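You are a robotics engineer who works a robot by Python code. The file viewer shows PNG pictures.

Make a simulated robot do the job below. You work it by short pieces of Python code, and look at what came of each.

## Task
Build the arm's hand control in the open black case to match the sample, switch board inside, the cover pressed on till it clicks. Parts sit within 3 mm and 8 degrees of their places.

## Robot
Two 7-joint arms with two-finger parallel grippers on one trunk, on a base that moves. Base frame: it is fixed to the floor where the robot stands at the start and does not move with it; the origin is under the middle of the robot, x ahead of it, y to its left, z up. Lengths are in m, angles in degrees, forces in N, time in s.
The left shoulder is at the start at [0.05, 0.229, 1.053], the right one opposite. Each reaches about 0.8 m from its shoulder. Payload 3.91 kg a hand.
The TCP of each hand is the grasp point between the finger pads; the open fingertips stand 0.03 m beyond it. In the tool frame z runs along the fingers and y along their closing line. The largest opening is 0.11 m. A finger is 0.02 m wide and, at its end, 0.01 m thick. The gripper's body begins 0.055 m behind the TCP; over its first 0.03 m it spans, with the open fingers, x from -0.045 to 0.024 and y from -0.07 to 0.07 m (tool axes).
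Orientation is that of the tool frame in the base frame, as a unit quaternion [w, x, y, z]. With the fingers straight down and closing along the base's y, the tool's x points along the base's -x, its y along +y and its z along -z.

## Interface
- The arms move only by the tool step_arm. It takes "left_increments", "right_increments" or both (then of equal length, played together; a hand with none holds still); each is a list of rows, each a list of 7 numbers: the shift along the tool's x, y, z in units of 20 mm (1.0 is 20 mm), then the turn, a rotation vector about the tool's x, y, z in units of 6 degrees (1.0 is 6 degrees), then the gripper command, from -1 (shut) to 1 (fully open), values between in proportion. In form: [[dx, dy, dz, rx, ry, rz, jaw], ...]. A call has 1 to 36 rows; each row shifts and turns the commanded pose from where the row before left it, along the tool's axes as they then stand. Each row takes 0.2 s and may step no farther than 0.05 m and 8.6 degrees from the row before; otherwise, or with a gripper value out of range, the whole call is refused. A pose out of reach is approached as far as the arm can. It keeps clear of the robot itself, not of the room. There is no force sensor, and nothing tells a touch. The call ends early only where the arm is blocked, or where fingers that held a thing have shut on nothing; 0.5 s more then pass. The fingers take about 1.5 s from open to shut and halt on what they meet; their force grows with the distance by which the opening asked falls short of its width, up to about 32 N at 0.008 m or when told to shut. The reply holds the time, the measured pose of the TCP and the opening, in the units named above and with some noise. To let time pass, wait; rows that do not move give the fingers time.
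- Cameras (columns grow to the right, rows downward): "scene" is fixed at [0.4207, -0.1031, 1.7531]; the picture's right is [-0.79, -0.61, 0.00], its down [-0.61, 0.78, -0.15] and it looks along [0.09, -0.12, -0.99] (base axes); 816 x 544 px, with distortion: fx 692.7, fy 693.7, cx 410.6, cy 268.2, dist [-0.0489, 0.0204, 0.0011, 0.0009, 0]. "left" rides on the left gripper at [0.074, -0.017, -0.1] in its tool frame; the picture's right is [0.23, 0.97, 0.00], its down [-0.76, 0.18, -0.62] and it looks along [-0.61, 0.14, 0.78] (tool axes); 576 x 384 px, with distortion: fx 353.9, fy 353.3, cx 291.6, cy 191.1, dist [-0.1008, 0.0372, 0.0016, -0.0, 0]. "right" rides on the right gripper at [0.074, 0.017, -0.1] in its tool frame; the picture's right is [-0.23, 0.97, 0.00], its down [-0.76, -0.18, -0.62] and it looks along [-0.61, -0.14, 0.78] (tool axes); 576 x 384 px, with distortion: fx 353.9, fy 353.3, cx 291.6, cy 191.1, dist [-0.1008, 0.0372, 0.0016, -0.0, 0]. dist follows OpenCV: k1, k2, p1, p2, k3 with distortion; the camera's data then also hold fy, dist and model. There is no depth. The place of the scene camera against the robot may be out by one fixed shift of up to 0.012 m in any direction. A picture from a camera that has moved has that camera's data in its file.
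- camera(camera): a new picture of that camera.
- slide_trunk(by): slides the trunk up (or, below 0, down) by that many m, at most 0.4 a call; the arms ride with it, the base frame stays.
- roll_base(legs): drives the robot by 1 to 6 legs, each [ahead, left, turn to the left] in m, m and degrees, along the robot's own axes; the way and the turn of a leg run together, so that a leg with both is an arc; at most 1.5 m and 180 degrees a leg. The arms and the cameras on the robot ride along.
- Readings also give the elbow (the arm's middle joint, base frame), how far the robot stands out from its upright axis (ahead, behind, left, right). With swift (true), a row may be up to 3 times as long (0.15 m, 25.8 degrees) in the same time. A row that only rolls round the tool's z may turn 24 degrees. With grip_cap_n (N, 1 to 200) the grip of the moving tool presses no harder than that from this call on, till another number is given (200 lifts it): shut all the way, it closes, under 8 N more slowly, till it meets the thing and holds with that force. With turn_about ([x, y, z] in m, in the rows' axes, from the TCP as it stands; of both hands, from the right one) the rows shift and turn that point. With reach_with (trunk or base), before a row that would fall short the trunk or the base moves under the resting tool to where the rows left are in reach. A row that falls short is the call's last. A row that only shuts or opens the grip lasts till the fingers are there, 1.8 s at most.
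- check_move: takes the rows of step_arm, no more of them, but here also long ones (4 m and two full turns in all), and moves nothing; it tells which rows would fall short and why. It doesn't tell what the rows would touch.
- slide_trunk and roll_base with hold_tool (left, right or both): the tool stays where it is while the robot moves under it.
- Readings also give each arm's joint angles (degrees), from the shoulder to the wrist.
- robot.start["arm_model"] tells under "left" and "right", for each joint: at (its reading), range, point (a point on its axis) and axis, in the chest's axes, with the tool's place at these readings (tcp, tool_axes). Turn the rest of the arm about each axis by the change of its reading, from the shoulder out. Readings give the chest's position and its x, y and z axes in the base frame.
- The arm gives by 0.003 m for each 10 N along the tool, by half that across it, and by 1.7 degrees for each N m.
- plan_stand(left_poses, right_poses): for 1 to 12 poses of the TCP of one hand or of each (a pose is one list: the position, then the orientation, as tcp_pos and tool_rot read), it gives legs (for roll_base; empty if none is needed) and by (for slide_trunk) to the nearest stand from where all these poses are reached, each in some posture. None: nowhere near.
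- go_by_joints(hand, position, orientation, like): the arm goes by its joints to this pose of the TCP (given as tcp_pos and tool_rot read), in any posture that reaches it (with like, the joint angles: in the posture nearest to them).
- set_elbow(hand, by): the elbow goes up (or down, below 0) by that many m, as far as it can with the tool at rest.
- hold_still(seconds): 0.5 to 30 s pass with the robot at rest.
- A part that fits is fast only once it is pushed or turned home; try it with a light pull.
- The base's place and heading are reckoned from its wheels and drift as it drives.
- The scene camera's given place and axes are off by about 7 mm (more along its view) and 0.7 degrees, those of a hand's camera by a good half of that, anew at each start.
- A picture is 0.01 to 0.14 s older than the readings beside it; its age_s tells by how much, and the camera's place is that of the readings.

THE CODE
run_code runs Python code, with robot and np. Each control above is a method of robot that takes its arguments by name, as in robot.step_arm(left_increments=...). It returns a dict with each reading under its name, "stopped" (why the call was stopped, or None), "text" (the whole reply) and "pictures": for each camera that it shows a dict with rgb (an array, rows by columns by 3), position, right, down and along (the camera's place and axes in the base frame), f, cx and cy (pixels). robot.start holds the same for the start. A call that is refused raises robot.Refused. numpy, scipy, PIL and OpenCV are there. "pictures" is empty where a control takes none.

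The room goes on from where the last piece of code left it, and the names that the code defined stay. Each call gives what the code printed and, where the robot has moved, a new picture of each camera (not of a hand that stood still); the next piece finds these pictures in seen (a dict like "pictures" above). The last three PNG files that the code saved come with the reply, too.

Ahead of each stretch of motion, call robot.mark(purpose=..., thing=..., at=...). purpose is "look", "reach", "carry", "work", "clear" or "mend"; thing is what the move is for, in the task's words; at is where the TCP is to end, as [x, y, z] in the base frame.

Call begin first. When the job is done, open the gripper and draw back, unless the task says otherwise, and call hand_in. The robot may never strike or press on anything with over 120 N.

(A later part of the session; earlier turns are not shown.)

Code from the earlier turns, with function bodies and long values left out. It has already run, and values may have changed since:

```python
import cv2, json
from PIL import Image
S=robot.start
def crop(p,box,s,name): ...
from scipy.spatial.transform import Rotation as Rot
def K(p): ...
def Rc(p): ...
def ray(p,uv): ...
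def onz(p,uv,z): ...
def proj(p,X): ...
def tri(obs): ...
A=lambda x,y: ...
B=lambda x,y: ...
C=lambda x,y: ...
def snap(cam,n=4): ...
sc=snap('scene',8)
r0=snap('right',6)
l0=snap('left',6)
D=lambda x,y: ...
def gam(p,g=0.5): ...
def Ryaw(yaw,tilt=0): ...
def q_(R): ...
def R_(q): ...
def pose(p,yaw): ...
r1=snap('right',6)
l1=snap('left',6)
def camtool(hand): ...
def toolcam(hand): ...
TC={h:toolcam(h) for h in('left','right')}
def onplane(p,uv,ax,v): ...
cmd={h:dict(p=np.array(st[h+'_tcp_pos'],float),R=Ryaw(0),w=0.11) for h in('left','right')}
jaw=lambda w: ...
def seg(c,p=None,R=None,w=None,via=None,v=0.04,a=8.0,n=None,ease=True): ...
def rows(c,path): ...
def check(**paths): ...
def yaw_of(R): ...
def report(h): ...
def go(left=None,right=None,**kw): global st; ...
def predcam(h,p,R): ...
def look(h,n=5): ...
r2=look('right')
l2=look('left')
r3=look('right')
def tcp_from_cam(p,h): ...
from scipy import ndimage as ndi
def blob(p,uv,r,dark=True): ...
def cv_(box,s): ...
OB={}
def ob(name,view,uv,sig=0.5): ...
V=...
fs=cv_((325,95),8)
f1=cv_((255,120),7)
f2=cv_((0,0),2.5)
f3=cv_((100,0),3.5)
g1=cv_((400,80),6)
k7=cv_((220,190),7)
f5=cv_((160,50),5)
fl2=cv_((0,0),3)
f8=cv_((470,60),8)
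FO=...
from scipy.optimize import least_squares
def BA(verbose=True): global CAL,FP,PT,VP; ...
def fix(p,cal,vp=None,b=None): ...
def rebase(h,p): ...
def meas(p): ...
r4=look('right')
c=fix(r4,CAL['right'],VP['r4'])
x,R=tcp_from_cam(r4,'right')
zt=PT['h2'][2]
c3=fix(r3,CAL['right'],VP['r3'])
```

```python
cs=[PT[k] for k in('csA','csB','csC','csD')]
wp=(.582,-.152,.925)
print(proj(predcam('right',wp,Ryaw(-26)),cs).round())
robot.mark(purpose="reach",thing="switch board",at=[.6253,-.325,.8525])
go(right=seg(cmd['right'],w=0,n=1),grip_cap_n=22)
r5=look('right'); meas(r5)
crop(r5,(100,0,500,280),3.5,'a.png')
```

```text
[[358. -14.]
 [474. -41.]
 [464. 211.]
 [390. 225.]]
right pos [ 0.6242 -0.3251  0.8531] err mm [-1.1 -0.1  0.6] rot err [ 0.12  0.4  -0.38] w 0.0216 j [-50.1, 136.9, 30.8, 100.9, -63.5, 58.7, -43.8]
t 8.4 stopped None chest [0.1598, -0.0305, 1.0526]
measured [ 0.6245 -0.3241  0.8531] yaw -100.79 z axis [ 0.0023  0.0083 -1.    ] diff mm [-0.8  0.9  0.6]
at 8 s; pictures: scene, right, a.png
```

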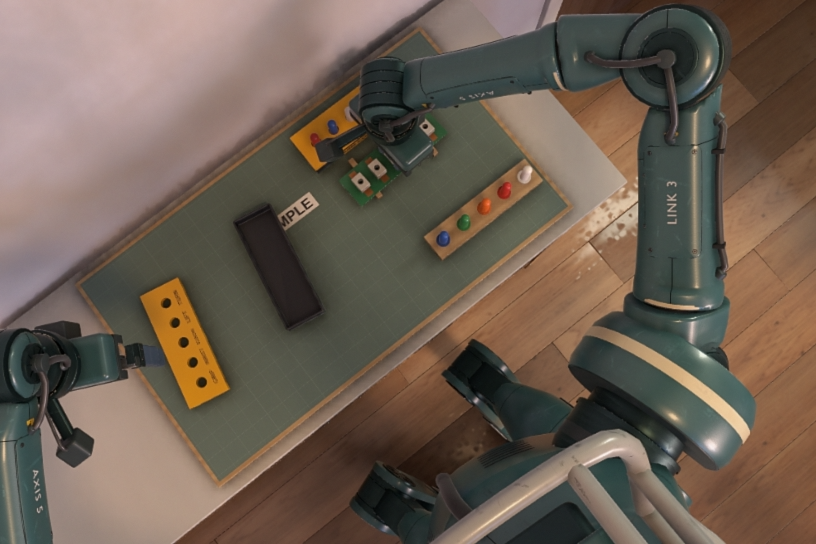

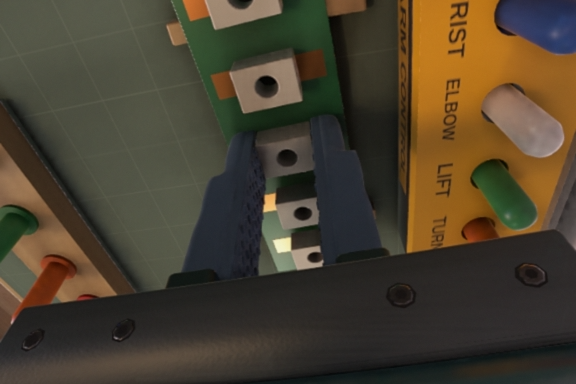

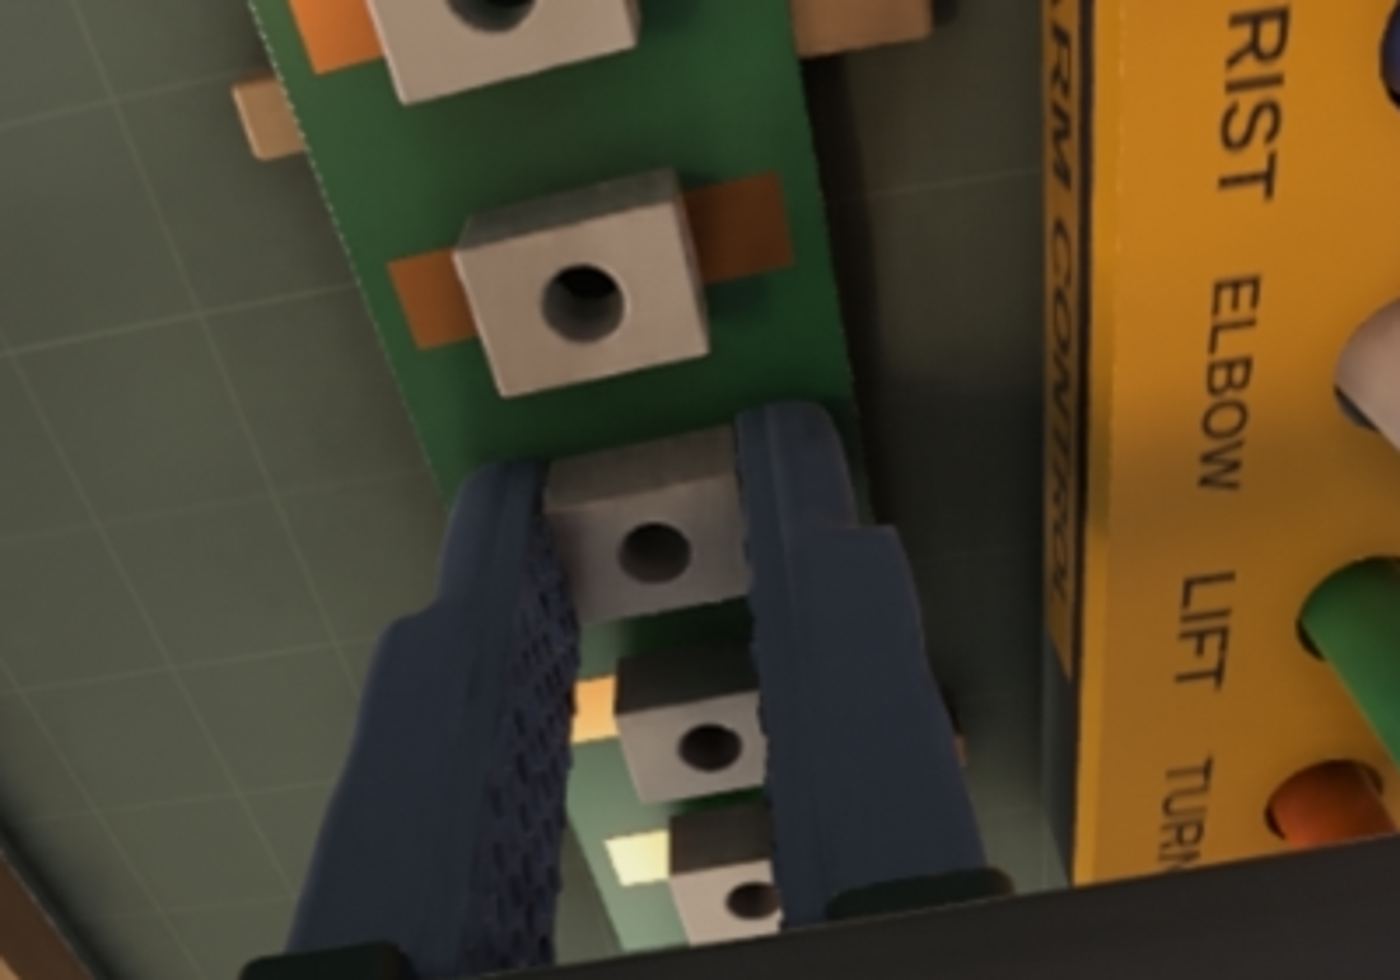

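```python
wp=(.585,-.15,.915)
for y in(-35,-40,-45): print(proj(predcam('right',wp,Ryaw(y)),cs).round().tolist())
robot.mark(purpose="carry",thing="switch board",at=[.6525,-.104,.847])
P=seg(cmd['right'],(.624,-.322,.897),v=.02)
P+=seg(P[-1],wp,Ryaw(-40),via=[(.62,-.31,.925)])
go(right=P)
r6=look('right'); meas(r6)
crop(gam(r6,.6),(276,0,576,260),4,'a.png')
```

```text
[[336.0, -23.0], [460.0, -76.0], [493.0, 197.0], [414.0, 221.0]]
[[326.0, -27.0], [448.0, -93.0], [508.0, 183.0], [428.0, 212.0]]
[[315.0, -29.0], [433.0, -110.0], [522.0, 167.0], [441.0, 203.0]]
right pos [ 0.584  -0.1498  0.9149] err mm [-1.   0.2 -0.1] rot err [-0.28  0.23 -0.23] w 0.0 j [-62.7, 146.6, 66.3, 107.4, -70.2, 76.1, -73.3]
t 11.8 stopped stopped in row 13 (right hand): the held thing left the tool; the commanded pose is now the measured one chest [0.1598, -0.0306, 1.0528]
clock: 11.8
left_tcp_pos: [0.6985, 0.1103, 0.9908]
left_tool_rot: [-0.002, 0.34, 0.94, 0.001]
left_gripper_width: 0.1098
left_joint angles: [102.5, 25.6, -86.5, 72.8, -81.7, 101.9, -171.5]
left_elbow: [0.4903, 0.3155, 1.1177]
right_tcp_pos: [0.584, -0.1498, 0.9149]
right_tool_rot: [-0.001, 0.34, 0.94, 0.003]
right_gripper_width: 0.0
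right_joint angles: [-62.7, 146.6, 66.3, 107.4, -70.2, 76.1, -73.3]
right_elbow: [0.454, -0.4142, 1.1694]
right joints allow a turn about the tool's z of: [240.0, -100.0]
trunk travel left (down, up): [-0.272, 0.231]
robot x, y, heading: [0.1591, -0.0304, 0.2]
stands out: [0.594, 0.295, 0.409, 0.452]
chest position: [0.1598, -0.0306, 1.0528]
chest axes: [[1.0, 0.0022, 0.0], [-0.0022, 1.0, 0.0], [0.0, 0.0, 1.0]]
stopped in row 13 (right hand): the held thing left the tool; the commanded pose is now the measured one
measured [ 0.5862 -0.1499  0.9155] yaw -39.72 z axis [-0.0005  0.0055 -1.    ] diff mm [1.2 0.1 0.5]
at 12 s; pictures: scene, right, a.png
```

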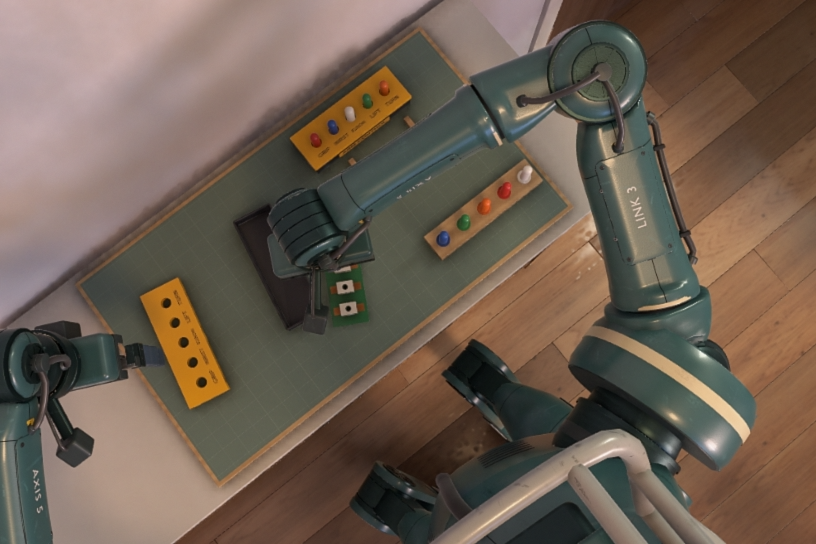

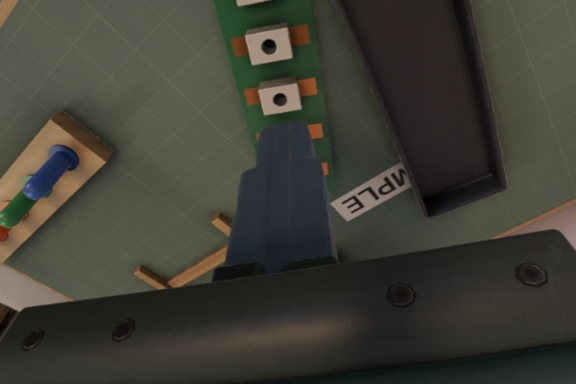

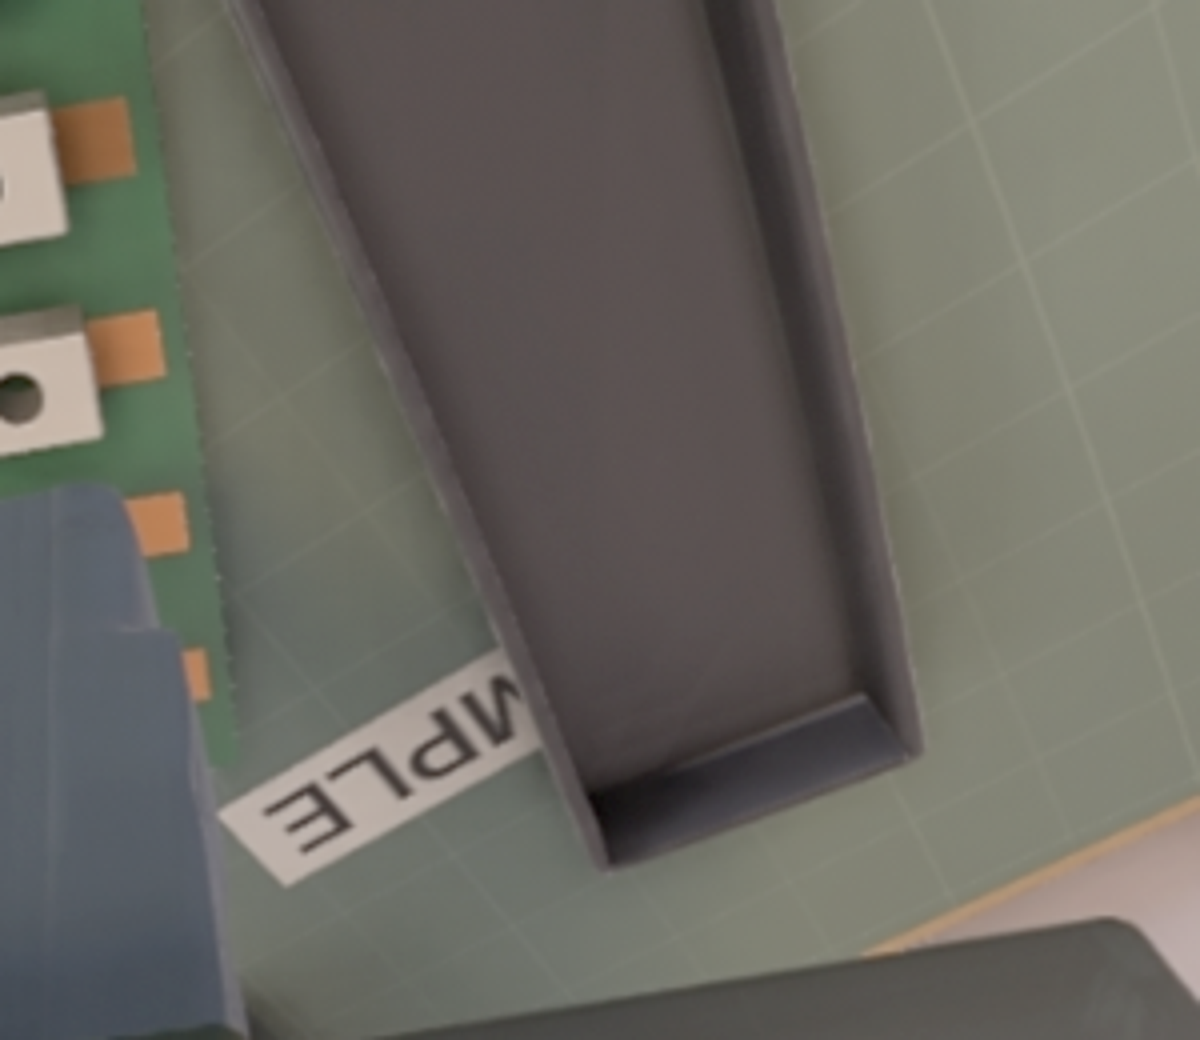

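```python
rebase('right',r6)
tc=fix(TC['right'],CAL['right'])
for n,us in [('open',[(796,401),(878,910),(484,468)]),('shut',[(735,410),(782,925),(549,460)])]:
    print(n,[(onplane(tc,f3(*u),0,.0097)*1000).round(1) for u in us])
sc2=snap('scene',6); l3=look('left')
crop(gam(sc2,.7),(220,100,460,340),4.5,'a.png')
crop(gam(r6,.8),(170,0,400,200),6,'b.png')
crop(gam(r5,.6),(210,90,370,230),8,'c.png')
```

```text
right measured [ 0.5862 -0.1499  0.9155] yaw -39.72 z axis [-0.0005  0.0055 -1.    ] diff mm [1.2 0.1 0.5]
open [array([ 9.7, 18.5, 29.1]), array([  9.7,  18.4, -44.7]), array([  9.7, -18.3,  28.4])]
shut [array([ 9.7, 11.5, 29.9]), array([  9.7,  12. , -44.7]), array([  9.7, -10.3,  27. ])]
at 12 s; pictures: a.png, b.png, c.png
```

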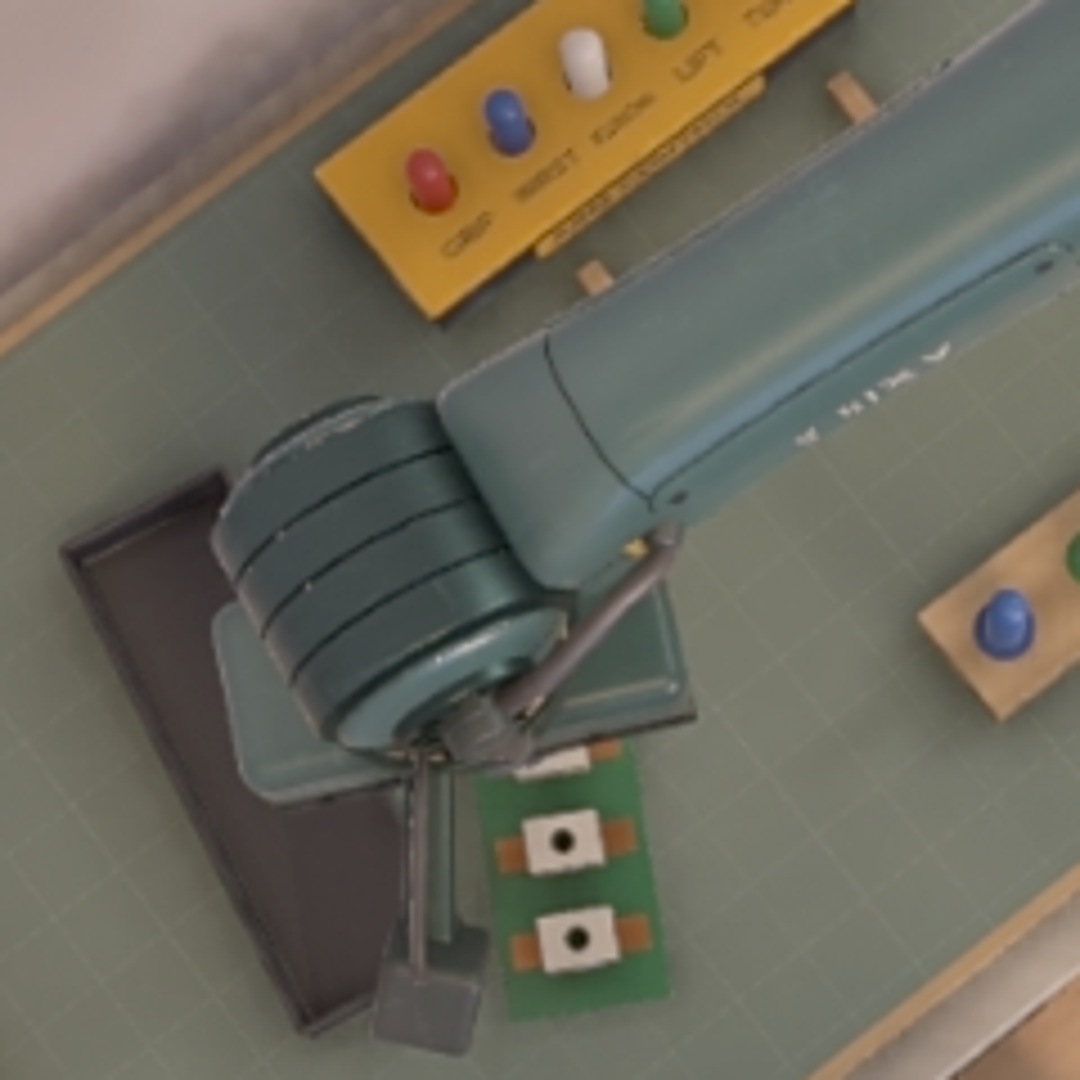

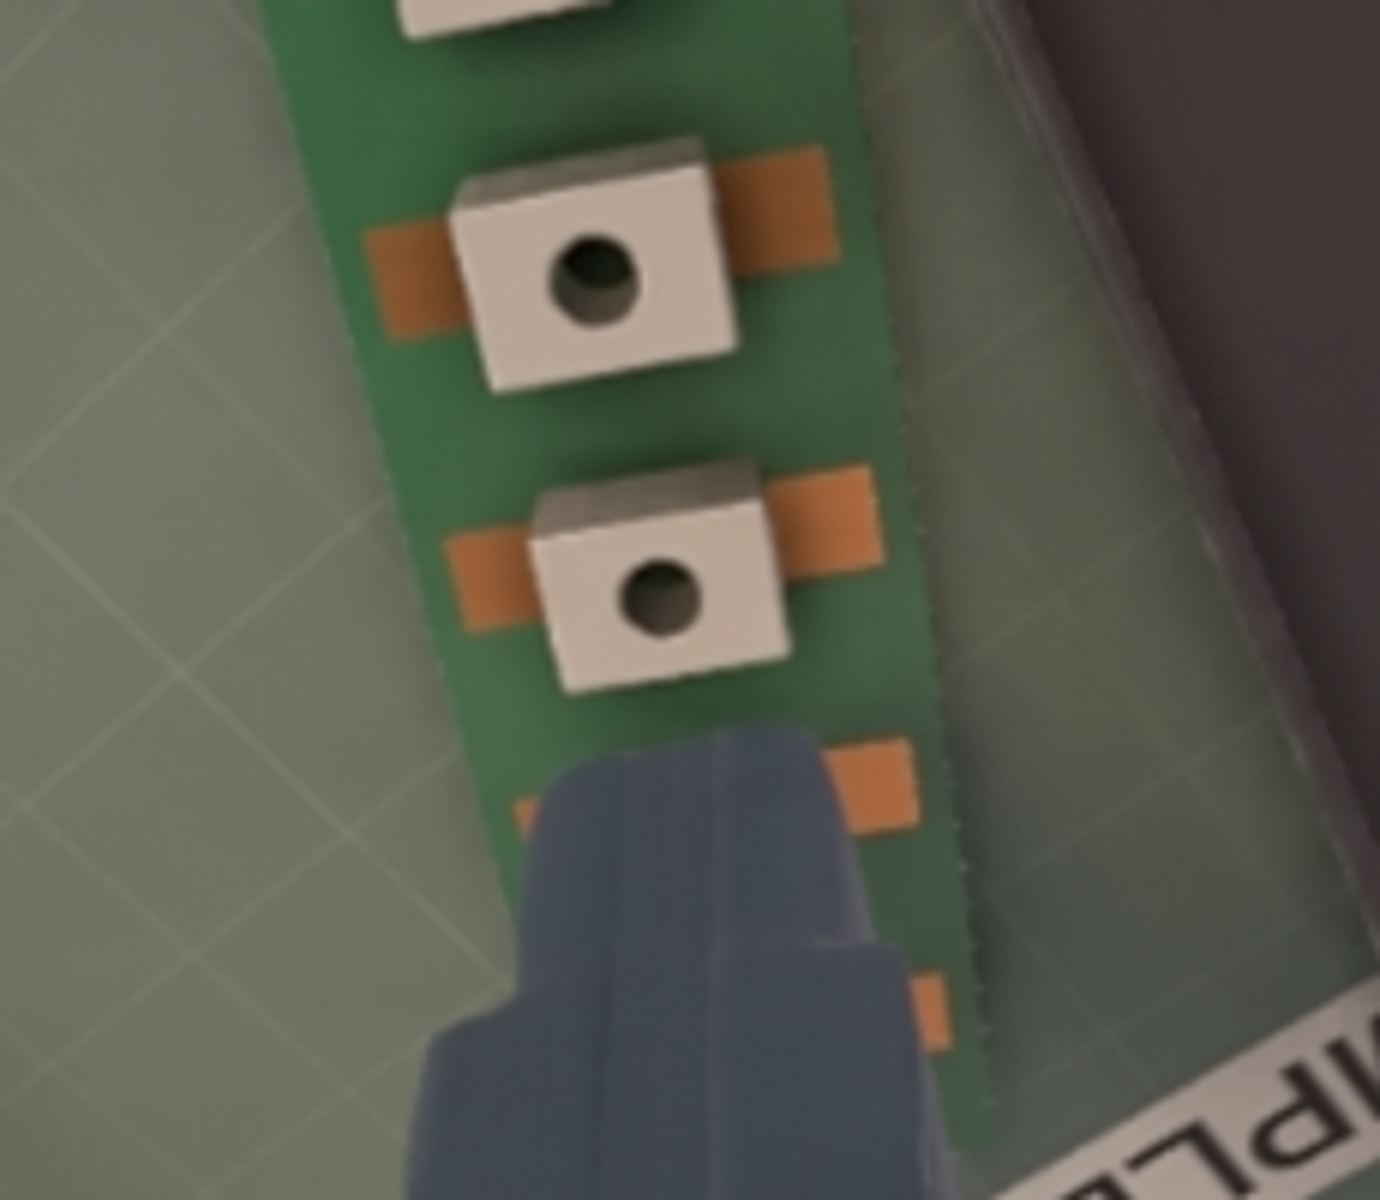

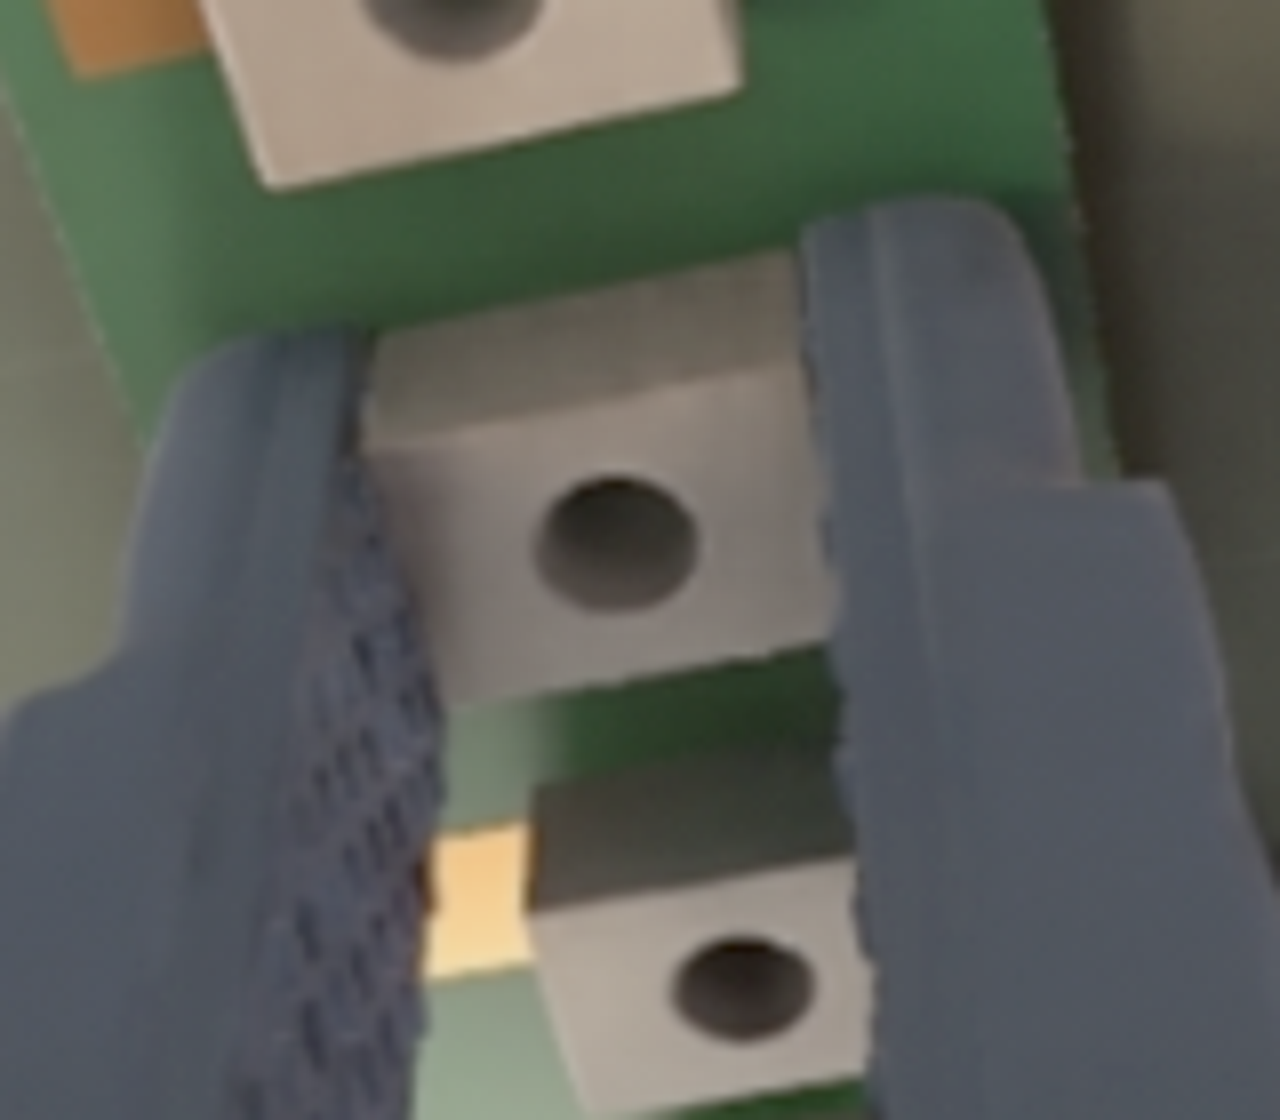

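```python
V['r6']=(r6,'right'); f6=cv_((276,0),4); f6b=cv_((170,0),6)
for n,u in [('lab1',(216,816)),('lab2',(288,887)),('csD',(604,872)),('csC',(925,753))]: ob(n,'r6',f6(*u),.4)
BA(False)
for k in ['lab1','lab2','csA','csB','csC','csD','h3']: print(k,PT[k])
def cam(p,h=None,v=None): return fix(p,CAL[h or p.get('hand','scene')],VP.get(v))
# board model: x toward h5, y left, z up from the switch top
def fitboard(obs,x0,flat=False):
    def T(x): return Rot.from_euler('ZYX',[x[3],0 if flat else x[4],0 if flat else x[5]],degrees=True)
    def res(x): return np.concatenate([proj(c,x[:3]+T(x).apply(np.array(m)/1000))[0]-uv for c,m,uv in obs]+[x[4:]*1e-3])
    s=least_squares(res,x0,x_scale=[.001]*3+[1]*3); print('fit',s.x,'rms',np.sqrt(np.mean(s.fun**2))); return s.x
c6=cam(r6,v='r6'); cs2=cam(sc2); fs2=cv_((220,100),4.5)
o=[(c6,m,f6b(*u)) for m,u in [((0,0,0),(594,280)),((30,0,0),(660,598)),((-8,-11,0),(449,210)),((-8,11,0),(707,161)),((8,11,0),(741,348)),((8,-11,0),(493,395)),((22,-11,0),(528,542)),((22,11,0),(764,496)),((38,11,0),(793,654)),((38,-11,0),(564,696)),((-22,-11,0),(404,42))]]
fitboard(o,[.58,-.15,.825,-45,0,0]); xb=fitboard(o,[.58,-.15,.825,-45,0,0],True)
o+=[(cs2,(-30,0,0),fs2(563,841)),(cs2,(-60,0,0),fs2(577,939))]
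xb=fitboard(o,xb,True)
for z in(.824,.826): print(onz(c6,f6b(594,280),z),onz(c6,f6b(660,598),z))
def overlay(c,box,s,polys,name,g=.6,img=None):
    im=np.array(Image.fromarray(gam(c['rgb'] if img is None else img,g)).crop(box).resize((int((box[2]-box[0])*s),int((box[3]-box[1])*s)),Image.BICUBIC))
    cols=[(255,0,0),(0,255,255),(255,255,0),(255,0,255),(0,255,0)]
    for j,P in enumerate(polys):
        P=np.array(P,float)
        if len(P)>1 and len(P)<12: P=np.concatenate([np.linspace(P[i],P[(i+1)%len(P)],max(2,int(np.linalg.norm(P[i]-P[(i+1)%len(P)])/.003))) for i in range(len(P))])
        for u in proj(c,P):
            q=((u+.5-box[:2])*s); 
            if abs(q).max()<5000: cv2.circle(im,(int(q[0]),int(q[1])),1,cols[j%5],-1)
    Image.fromarray(im).save(name)
def rect(c,yaw,L,W,z):
    R=Rot.from_euler('z',yaw,degrees=True); return np.array([c[0],c[1],z])+R.apply([[-L/2,-W/2,0],[-L/2,W/2,0],[L/2,W/2,0],[L/2,-W/2,0]])
for z in (.828,.830,.832):
    a,b,c_,d=[onz(c6,f6(*u),z) for u in [(604,872),(925,753),(222,3),(779,3)]]
    print(z,a,b,np.linalg.norm(a-b),np.degrees(np.arctan2(*(a-c_)[1::-1])),np.degrees(np.arctan2(*(b-d)[1::-1])),np.degrees(np.arctan2(*(b-a)[1::-1]))-90)
crop(gam(r6,.5),(400,140,520,230),10,'a.png')
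crop(gam(l3,.55),(0,0,130,200),7,'b.png')
```

```text
rms 0.5339381938155261 max 2.601811081338326
right [ 2.1465 -2.0745  0.8151 -4.3519 -1.7058 -1.3597] +- [0.3 1.2 1.5 1.8 1.9 1.5]
left [ 0.6049 -1.4749 -2.6258 -0.2957 -2.6866 -3.654 ] +- [0.4 1.2 1.7 2.4 1.9 2.1]
scene [  1.753    1.2655 -10.8911  -4.1424  -3.2142   4.0312] +- [4.  4.2 2.5 4.3 4.1 1.7]
base [-0.0006 -0.001   0.0023] finger [-0.2622  0.6978  0.863 ] [0.1103 0.1793 1.9045]
lab1 [ 0.6665 -0.2073  0.8127]
lab2 [ 0.6905 -0.2132  0.8121]
csA [ 0.5637 -0.0949  0.8328]
csB [ 0.5883 -0.0437  0.8315]
csC [ 0.7408 -0.1129  0.8325]
csD [ 0.7176 -0.164   0.8326]
h3 [ 0.6254 -0.3244  0.8337]
fit [  0.5631  -0.1368   0.8281 -43.096    1.3015  -3.3657] rms 0.2355333700206013
fit [  0.5632  -0.1371   0.8268 -42.6839   0.       0.    ] rms 0.3355346795554696
fit [  0.5659  -0.1417   0.813  -43.1573   0.       0.    ] rms 5.4816577473588195
[ 0.5634 -0.1379  0.824 ] [ 0.5856 -0.1586  0.824 ]
[ 0.5632 -0.1374  0.826 ] [ 0.5852 -0.1579  0.826 ]
0.828 [ 0.7223 -0.1659  0.828 ] [ 0.7458 -0.1135  0.828 ] 0.05743216637304684 -23.732735397869895 -24.87489903224997 -24.179596641165915
0.83 [ 0.7203 -0.165   0.83  ] [ 0.7436 -0.1132  0.83  ] 0.05681334931030644 -23.732735397869877 -24.874899032249967 -24.179596641165915
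0.832 [ 0.7184 -0.1642  0.832 ] [ 0.7414 -0.1129  0.832 ] 0.05619453224756606 -23.73273539786989 -24.874899032249964 -24.179596641165915
at 12 s; pictures: a.png, b.png
```

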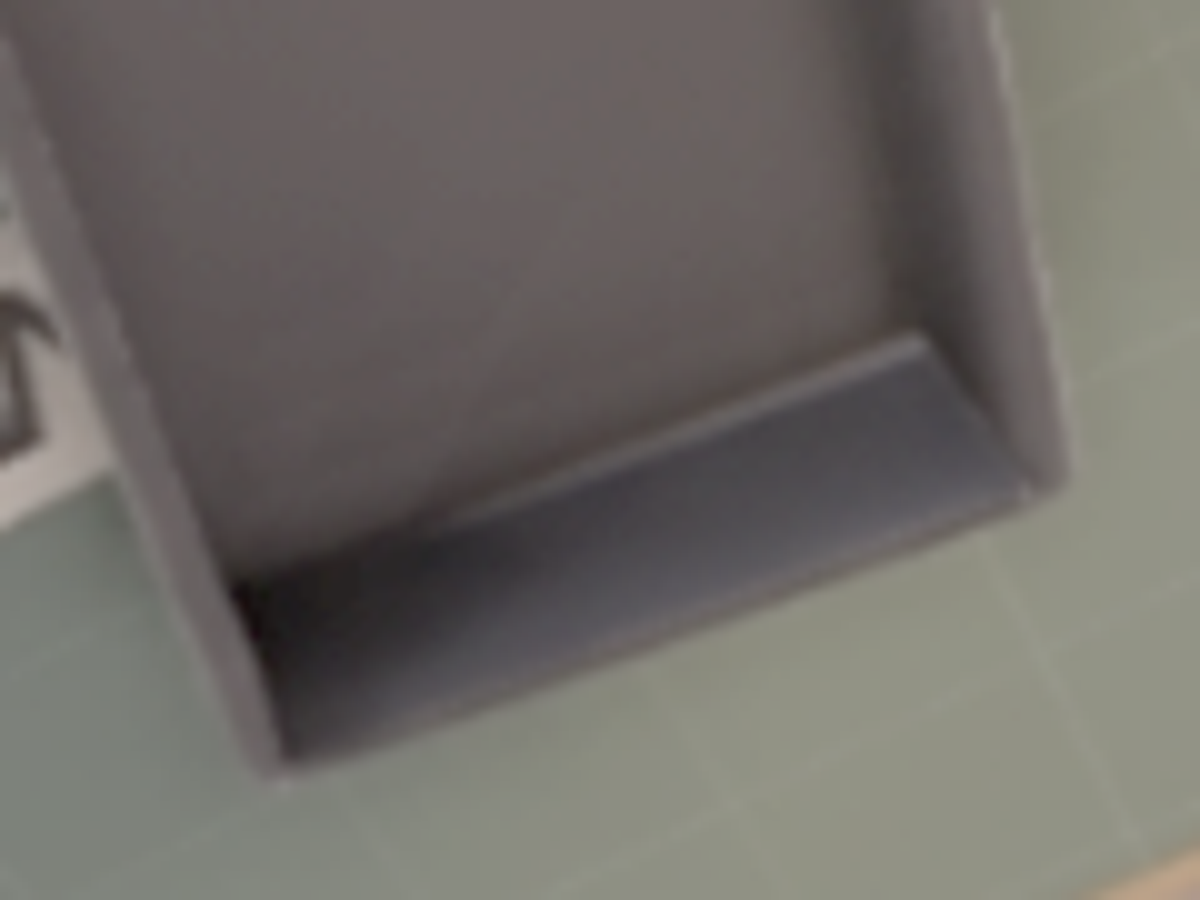

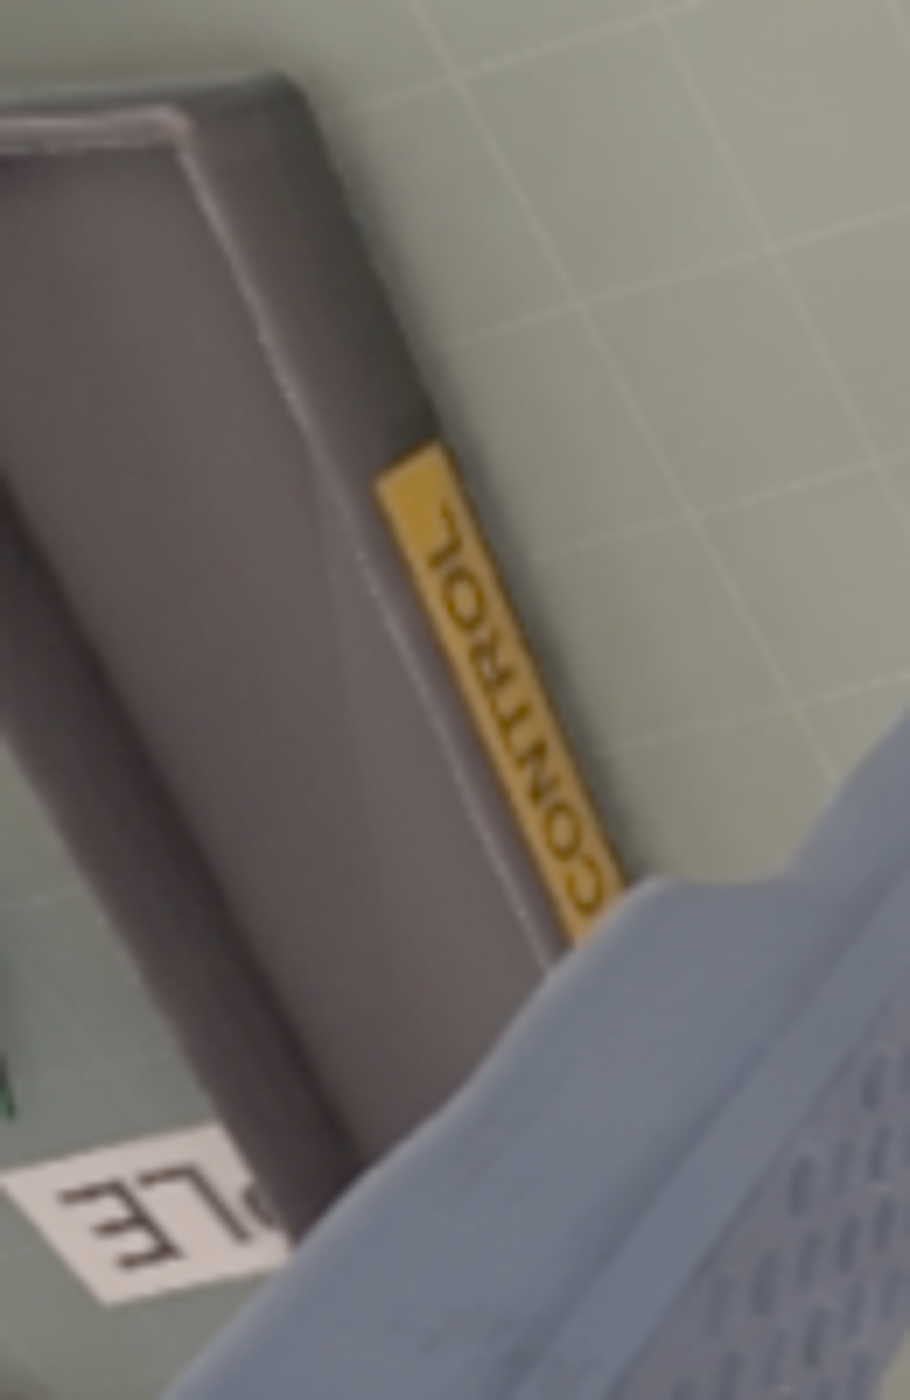

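```python
def ridge(p):
    a=p['rgb'].astype(float); g=np.log(a.mean(2)+5)
    hp=ndi.gaussian_filter(g,.6)-ndi.gaussian_filter(g,2.5)
    s=ndi.gaussian_filter(a,(1.5,1.5,0)); R,G,Bl=s[...,0],s[...,1],s[...,2]
    m=(G>R*.98)&(G<R*1.25)&(G>Bl*1.0)&(G<Bl*1.45)&(G>55)
    gm=ndi.gaussian_gradient_magnitude(g,2.0)
    m&=gm<.02
    m=ndi.binary_erosion(m,iterations=4)
    return hp,m
def gridscan(v,z=.812):
    p,h=V[v]; c=fix(p,CAL[h],VP.get(v)); hp,m=ridge(p); ys,xs=np.nonzero(m)
    X=unproj(c,np.c_[xs,ys],z); w=hp[ys,xs]; out=[]
    for k in (0,90):
        best=[]
        for a in np.arange(-15.5,-12.5,.1):
            t=(X[:,0]-.62)*np.cos(np.radians(a+k))+(X[:,1]+.15)*np.sin(np.radians(a+k))
            for pt in np.arange(.019,.0211,.0001):
                H=np.bincount(((t/pt)%1*40).astype(int)%40,w,40)/np.bincount(((t/pt)%1*40).astype(int)%40,None,40)
                best.append((H.max(),a,pt,(H.argmax()+.5)/40))
        out.append(np.round(max(best),4))
    return out,m.sum()
def unproj(c,uv,z):
    n=cv2.undistortPointsIter(np.array(uv,float)[:,None],K(c),np.array(c['dist'],float),None,None,(3,30,1e-8))[:,0]
    d=np.c_[n,np.ones(len(n))]@Rc(c).T; return c['position']+d*((z-c['position'][2])/d[:,2])[:,None]
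for v in ['r6','r3','r2','l2']: print(v,gridscan(v))
ims=[]
for v in ['r6','r3','r2','l2']:
    hp,m=ridge(V[v][0]); ims.append(np.clip(128+hp*m*2500,0,255).astype(np.uint8))
Image.fromarray(np.vstack([np.hstack(ims[:2]),np.hstack(ims[2:])])).save('a.png')
```

```text
r6 ([array([  0.0056, -14.1   ,   0.0201,   0.6125]), array([  0.007 , -14.1   ,   0.02  ,   0.5375])], np.int64(69855))
r3 ([array([  0.0076, -14.4   ,   0.0201,   0.3875]), array([  0.0078, -14.4   ,   0.0201,   0.0875])], np.int64(28678))
r2 ([array([  0.0058, -14.3   ,   0.0209,   0.8875]), array([  0.0058, -14.2   ,   0.02  ,   0.7875])], np.int64(28126))
l2 ([array([  0.0061, -14.    ,   0.02  ,   0.3875]), array([  0.0048, -14.    ,   0.0198,   0.8875])], np.int64(12122))
at 12 s; pictures: a.png
```

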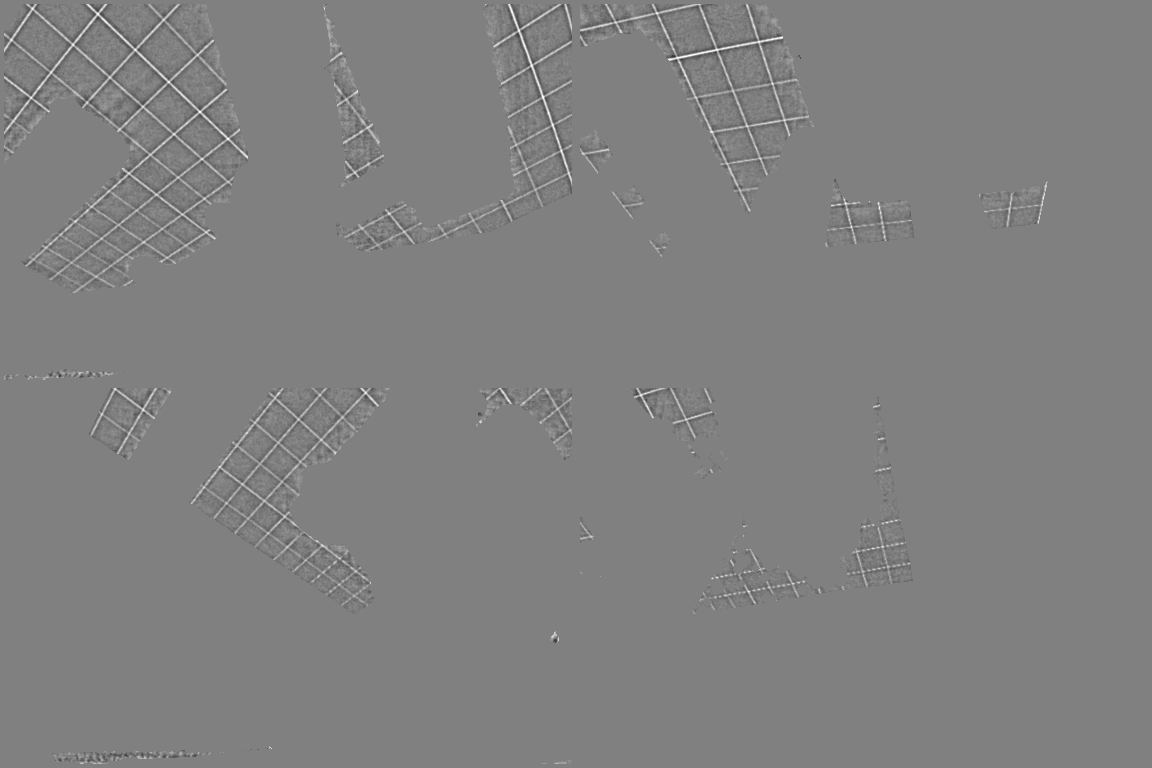

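```python
def ridge(p):
    a=p['rgb'].astype(float); g=np.log(a.mean(2)+5)
    hp=ndi.gaussian_filter(g,.6)-ndi.gaussian_filter(g,2.5)
    s=ndi.gaussian_filter(a,(1.5,1.5,0)); R,G,Bl=s[...,0],s[...,1],s[...,2]
    m=(G>R*.93)&(G<R*1.3)&(2*G>(R+Bl)*1.03)&(G>Bl*.97)&(G<Bl*1.45)&(G>45)
    m&=ndi.gaussian_gradient_magnitude(g,2.0)<.02
    return hp,ndi.binary_erosion(m,iterations=3)
GR=np.array([-14.15,.0122,.0108,.02,.02,.812])  # angle, u0, v0, pitch u, pitch v, z
def guv(X,G):
    a=np.radians(G[0]); x=X[:,0]-.62; y=X[:,1]+.15
    return np.c_[(x*np.cos(a)+y*np.sin(a)-G[1])/G[3],(-x*np.sin(a)+y*np.cos(a)-G[2])/G[4]]
def gxy(U,G):
    a=np.radians(G[0]); u=U[:,0]*G[3]+G[1]; v=U[:,1]*G[4]+G[2]
    return np.c_[.62+u*np.cos(a)-v*np.sin(a),-.15+u*np.sin(a)+v*np.cos(a),np.full(len(u),G[5])]
def gridobs(c,rng=4):
    hp,m=ridge(c); H,W=m.shape; out=[]
    for k in(0,1):
        I,J=np.meshgrid(np.arange(-10,11),np.arange(-19,20)); U=np.c_[I.ravel(),J.ravel()].astype(float); U[:,1-k]+=.5
        X=gxy(U,GR); cc=(X-c['position'])@Rc(c); ok=(cc[:,2]>.03)&(np.hypot(cc[:,0],cc[:,1])<1.15*cc[:,2]); U=U[ok]
        if not len(U): continue
        e=np.zeros(2);e[1-k]=.35; e2=np.zeros(2); e2[k]=.05
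        A_=proj(c,gxy(U-e,GR));B_=proj(c,gxy(U+e,GR));N_=proj(c,gxy(U+e2,GR))-proj(c,gxy(U,GR))
        for u,a,b,nn in zip(U,A_,B_,N_):
            n_=max(4,int(np.linalg.norm(b-a))); P=np.linspace(a,b,n_)
            ins=(P[:,0]>4)&(P[:,0]<W-5)&(P[:,1]>4)&(P[:,1]<H-5); P=P[ins]
            if len(P)<4: continue
            P=P[m[P[:,1].round().astype(int),P[:,0].round().astype(int)]]
            if len(P)<min(10,max(5,.8*n_)): continue
            t=(b-a)/np.linalg.norm(b-a); n=np.array([-t[1],t[0]]); d=np.arange(-rng,rng+.01,.25)
            Q=P[:,None]+d[None,:,None]*n; pr=ndi.map_coordinates(hp,[Q[...,1],Q[...,0]],order=1).mean(0); pr=ndi.gaussian_filter1d(pr,1.5); i=pr.argmax()
            if i<3 or i>len(d)-4 or pr[i]<.005: continue
            o=d[i]+.25*.5*(pr[i-1]-pr[i+1])/(pr[i-1]-2*pr[i]+pr[i+1])
            out.append([*(P.mean(0)+o*n),k,u[k],abs(nn@n)/.05])
    return np.array(out).reshape(-1,5)
def gres(c,g,G):
    if not len(g): return np.zeros(0)
    U=guv(unproj(c,g[:,:2],G[5]),G); return (U[np.arange(len(g)),g[:,2].astype(int)]-g[:,3])*g[:,4]
GO={}
for v in ['r1','r2','r3','r4','r6','l1','l2','sc']:
    p,h=V[v]; c=fix(p,CAL[h],VP.get(v)); GO[v]=gridobs(c,5 if v!='sc' else 3); r=gres(c,GO[v],GR); print(v,len(r),[np.percentile(r[GO[v][:,2]==k],[10,50,90]).round(2) for k in(0,1)])
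def BA(verbose=True,sp=.0005,sr=.0015):
    global CAL,PT,VP,FP,GR,GRS
    names=sorted({n for n,v in OB if sum(1 for m,_ in OB if m==n)>1}); vs=[v for v in V if v!='sc']
    X0=np.array([PT[n] if n in PT else tri([(V[v][0],OB[(m,v)][0]) for m,v in OB if m==n])[0] for n in names])
    idx={n:i for i,n in enumerate(names)}
    byv={v:[(idx[n],*OB[(n,w)]) for n,w in OB if w==v and n in idx] for v in V}
    G0=GR.copy()
    def unpack(x):
        cal={'right':x[0:6],'left':x[6:12],'scene':x[12:18]}; b=x[18:21]; fp=x[21:24]; G=G0+x[24:30]*[57,1,1,.02,.02,1]
        vp={v:x[30+6*i:36+6*i] for i,v in enumerate(vs)}
        return cal,b,fp,G,vp,x[30+6*len(vs):].reshape(-1,3)
    GRS={}
    def res(x):
        cal,b,fp,G,vp,X=unpack(x); r=[]
        for v,(p,h) in V.items():
            c=fix(p,cal[h],vp.get(v),b if v in('r0','l0') else None)
            if v in GO: GRS[v]=gres(c,GO[v],G); r.append(GRS[v]/.25)
            if not byv[v]: continue
            I=[o[0] for o in byv[v]]; r.append(((proj(c,X[I])-[o[1] for o in byv[v]])/np.array([o[2] for o in byv[v]])[:,None]).ravel())
        for h,sx,sy,w,uv in FO: r.append((proj(fix(TC[h],cal[h]),[sx*(.01+fp[0]),sy*(w/2+fp[1]),.028+fp[2]])[0]-uv)/.6)
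        for h in cal: k=1.7 if h=='scene' else 1; r+= [cal[h][:3]/(.003*k),cal[h][3:]/(.006*k)]
        r+=[b/[.004,.004,.005],fp/[.001,.001,.0001]]
        for v in vs: r+=[vp[v][:3]/sp,vp[v][3:]/sr]
        return np.concatenate(r)
    x0=np.r_[CAL['right'],CAL['left'],CAL['scene'],np.zeros(3),FP,np.zeros(6),np.concatenate([VP.get(v,np.zeros(6)) for v in vs]),X0.ravel()]
    s=least_squares(res,x0,x_scale=.001,loss='soft_l1',f_scale=1.5,max_nfev=25,ftol=1e-5)
    CAL,b,FP,GR,VP,X=unpack(s.x); PT=dict(zip(names,X)); res(s.x)
    sd=np.sqrt(np.diag(np.linalg.inv(s.jac.T@s.jac)))
    print('rms',np.sqrt(np.mean(s.fun**2)),'max',abs(s.fun).max())
    for i,h in enumerate(CAL): print(h,CAL[h]*1000,'+-',(sd[6*i:6*i+6]*1000).round(1))
    print('base',b,'finger',FP*1000,'grid',GR[0],GR[1:]*1000)
    if verbose:
        for v in vs: print(v,(VP[v]*1000).round(1),(len(GRS[v]),round(1.48*np.median(abs(GRS[v])),2)) if v in GRS else '')
import time; t=time.time(); BA(); print(time.time()-t)
for k in PT: print(k,PT[k])
```

```text
r1 135 [array([-4.01, -0.25,  3.71]), array([-4.12,  0.24,  3.92])]
r2 43 [array([-1.37, -0.23,  3.79]), array([-0.48, -0.16,  4.11])]
r3 21 [array([-0.79, -0.59,  2.43]), array([-0.19,  0.21,  0.45])]
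r4 9 [array([-1.95, -1.67, -1.51]), array([0.04, 0.08, 0.08])]
r6 67 [array([-1.05,  0.09,  3.63]), array([-1.07, -0.44,  3.41])]
l1 133 [array([-2.88, -0.26,  4.12]), array([-3.93,  0.24,  3.9 ])]
l2 37 [array([-3.9 , -3.53,  0.28]), array([-3.5 ,  0.59,  0.74])]
sc 103 [array([-0.31, -0.16, -0.04]), array([-0.07,  0.27,  0.56])]
rms 6.6971871722190555 max 19.62889960448748
right [ 1.7974 -1.3818  0.067  -4.148   0.2184  3.1504] +- [0.2 0.2 0.6 1.  1.5 1.4]
left [  0.6166  -2.999   -5.0897 -14.6469  -0.0651  -1.3226] +- [0.5 0.5 1.3 2.2 2.5 2.6]
scene [  6.3594   0.084  -11.4342  -4.3985  -9.2943   7.7068] +- [1.9 1.9 1.5 2.  1.9 1.7]
base [ 0.0002 -0.0018  0.0017] finger [-0.3183  0.7203  0.0026] grid -14.354568067667607 [ 13.6733  11.5464  20.0125  20.0133 813.5432]
r0 [ 0.2  0.2  0.2  0.9 -1.8  0.3] 
r1 [ 0.3  1.6  0.1 -4.2 -1.2 -2.3] (135, np.float64(4.07))
r2 [-0.2 -0.4  0.2  0.6 -1.8  0.5] (43, np.float64(0.25))
r3 [ 0.3  0.   0.6  1.1 -0.9  1.7] (21, np.float64(0.2))
l0 [-0.2 -0.2 -0.5 -0.8  7.1 -0.4] 
l1 [-0.9  0.5 -1.5 -4.  -2.  -3.8] (133, np.float64(1.43))
l2 [-0.6 -0.2  5.1  5.6 -2.3  3.4] (37, np.float64(0.65))
r4 [ 0.8 -0.7 -0.5 -0.4 -1.9 -0.8] (9, np.float64(0.05))
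r6 [ 0.2  0.  -0.2  0.4 -0.  -0.2] (67, np.float64(0.25))
4.15976881980896
bd1f [ 0.6677 -0.2503  0.8219]
bd1n [ 0.6181 -0.2401  0.8229]
bd5f [ 0.634  -0.4079  0.8253]
bd5n [ 0.5862 -0.3983  0.8239]
c1 [0.6395 0.0823 0.8252]
c2 [0.6663 0.07   0.8249]
c3 [0.6941 0.0568 0.8245]
c4 [0.7218 0.0438 0.8244]
c5 [0.7495 0.0305 0.8251]
csA [ 0.5654 -0.0949  0.8344]
csB [ 0.5901 -0.0439  0.8335]
csC [ 0.7431 -0.1132  0.8341]
csD [ 0.7199 -0.1645  0.8337]
cvA [ 0.7588 -0.0071  0.8262]
cvB [0.7853 0.0465 0.8258]
cvC [0.6287 0.1198 0.8247]
cvD [0.6027 0.0661 0.825 ]
h1 [ 0.638  -0.2657  0.8356]
h2 [ 0.6322 -0.2951  0.8354]
h3 [ 0.6263 -0.3245  0.8353]
h4 [ 0.6205 -0.3539  0.8353]
h5 [ 0.6146 -0.3833  0.8353]
lab1 [ 0.6681 -0.2075  0.814 ]
lab2 [ 0.6923 -0.2135  0.8135]
matRf [ 0.7157 -0.5021  0.8131]
matRn [ 0.3822 -0.4209  0.8127]
s2a [ 0.624  -0.2849  0.8377]
s2b [ 0.6448 -0.2911  0.8293]
s2c [ 0.6416 -0.3048  0.8359]
s2d [ 0.6197 -0.301   0.8346]
s3a [ 0.6179 -0.3145  0.8358]
s3b [ 0.6394 -0.3184  0.8367]
s3c [ 0.636  -0.3329  0.8379]
s3d [ 0.6139 -0.3307  0.8345]
smp_1f [ 0.7529 -0.2538  0.8437]
smp_ff [ 0.7119 -0.4194  0.8424]
at 12 s; pictures: none, as the robot has not moved
```

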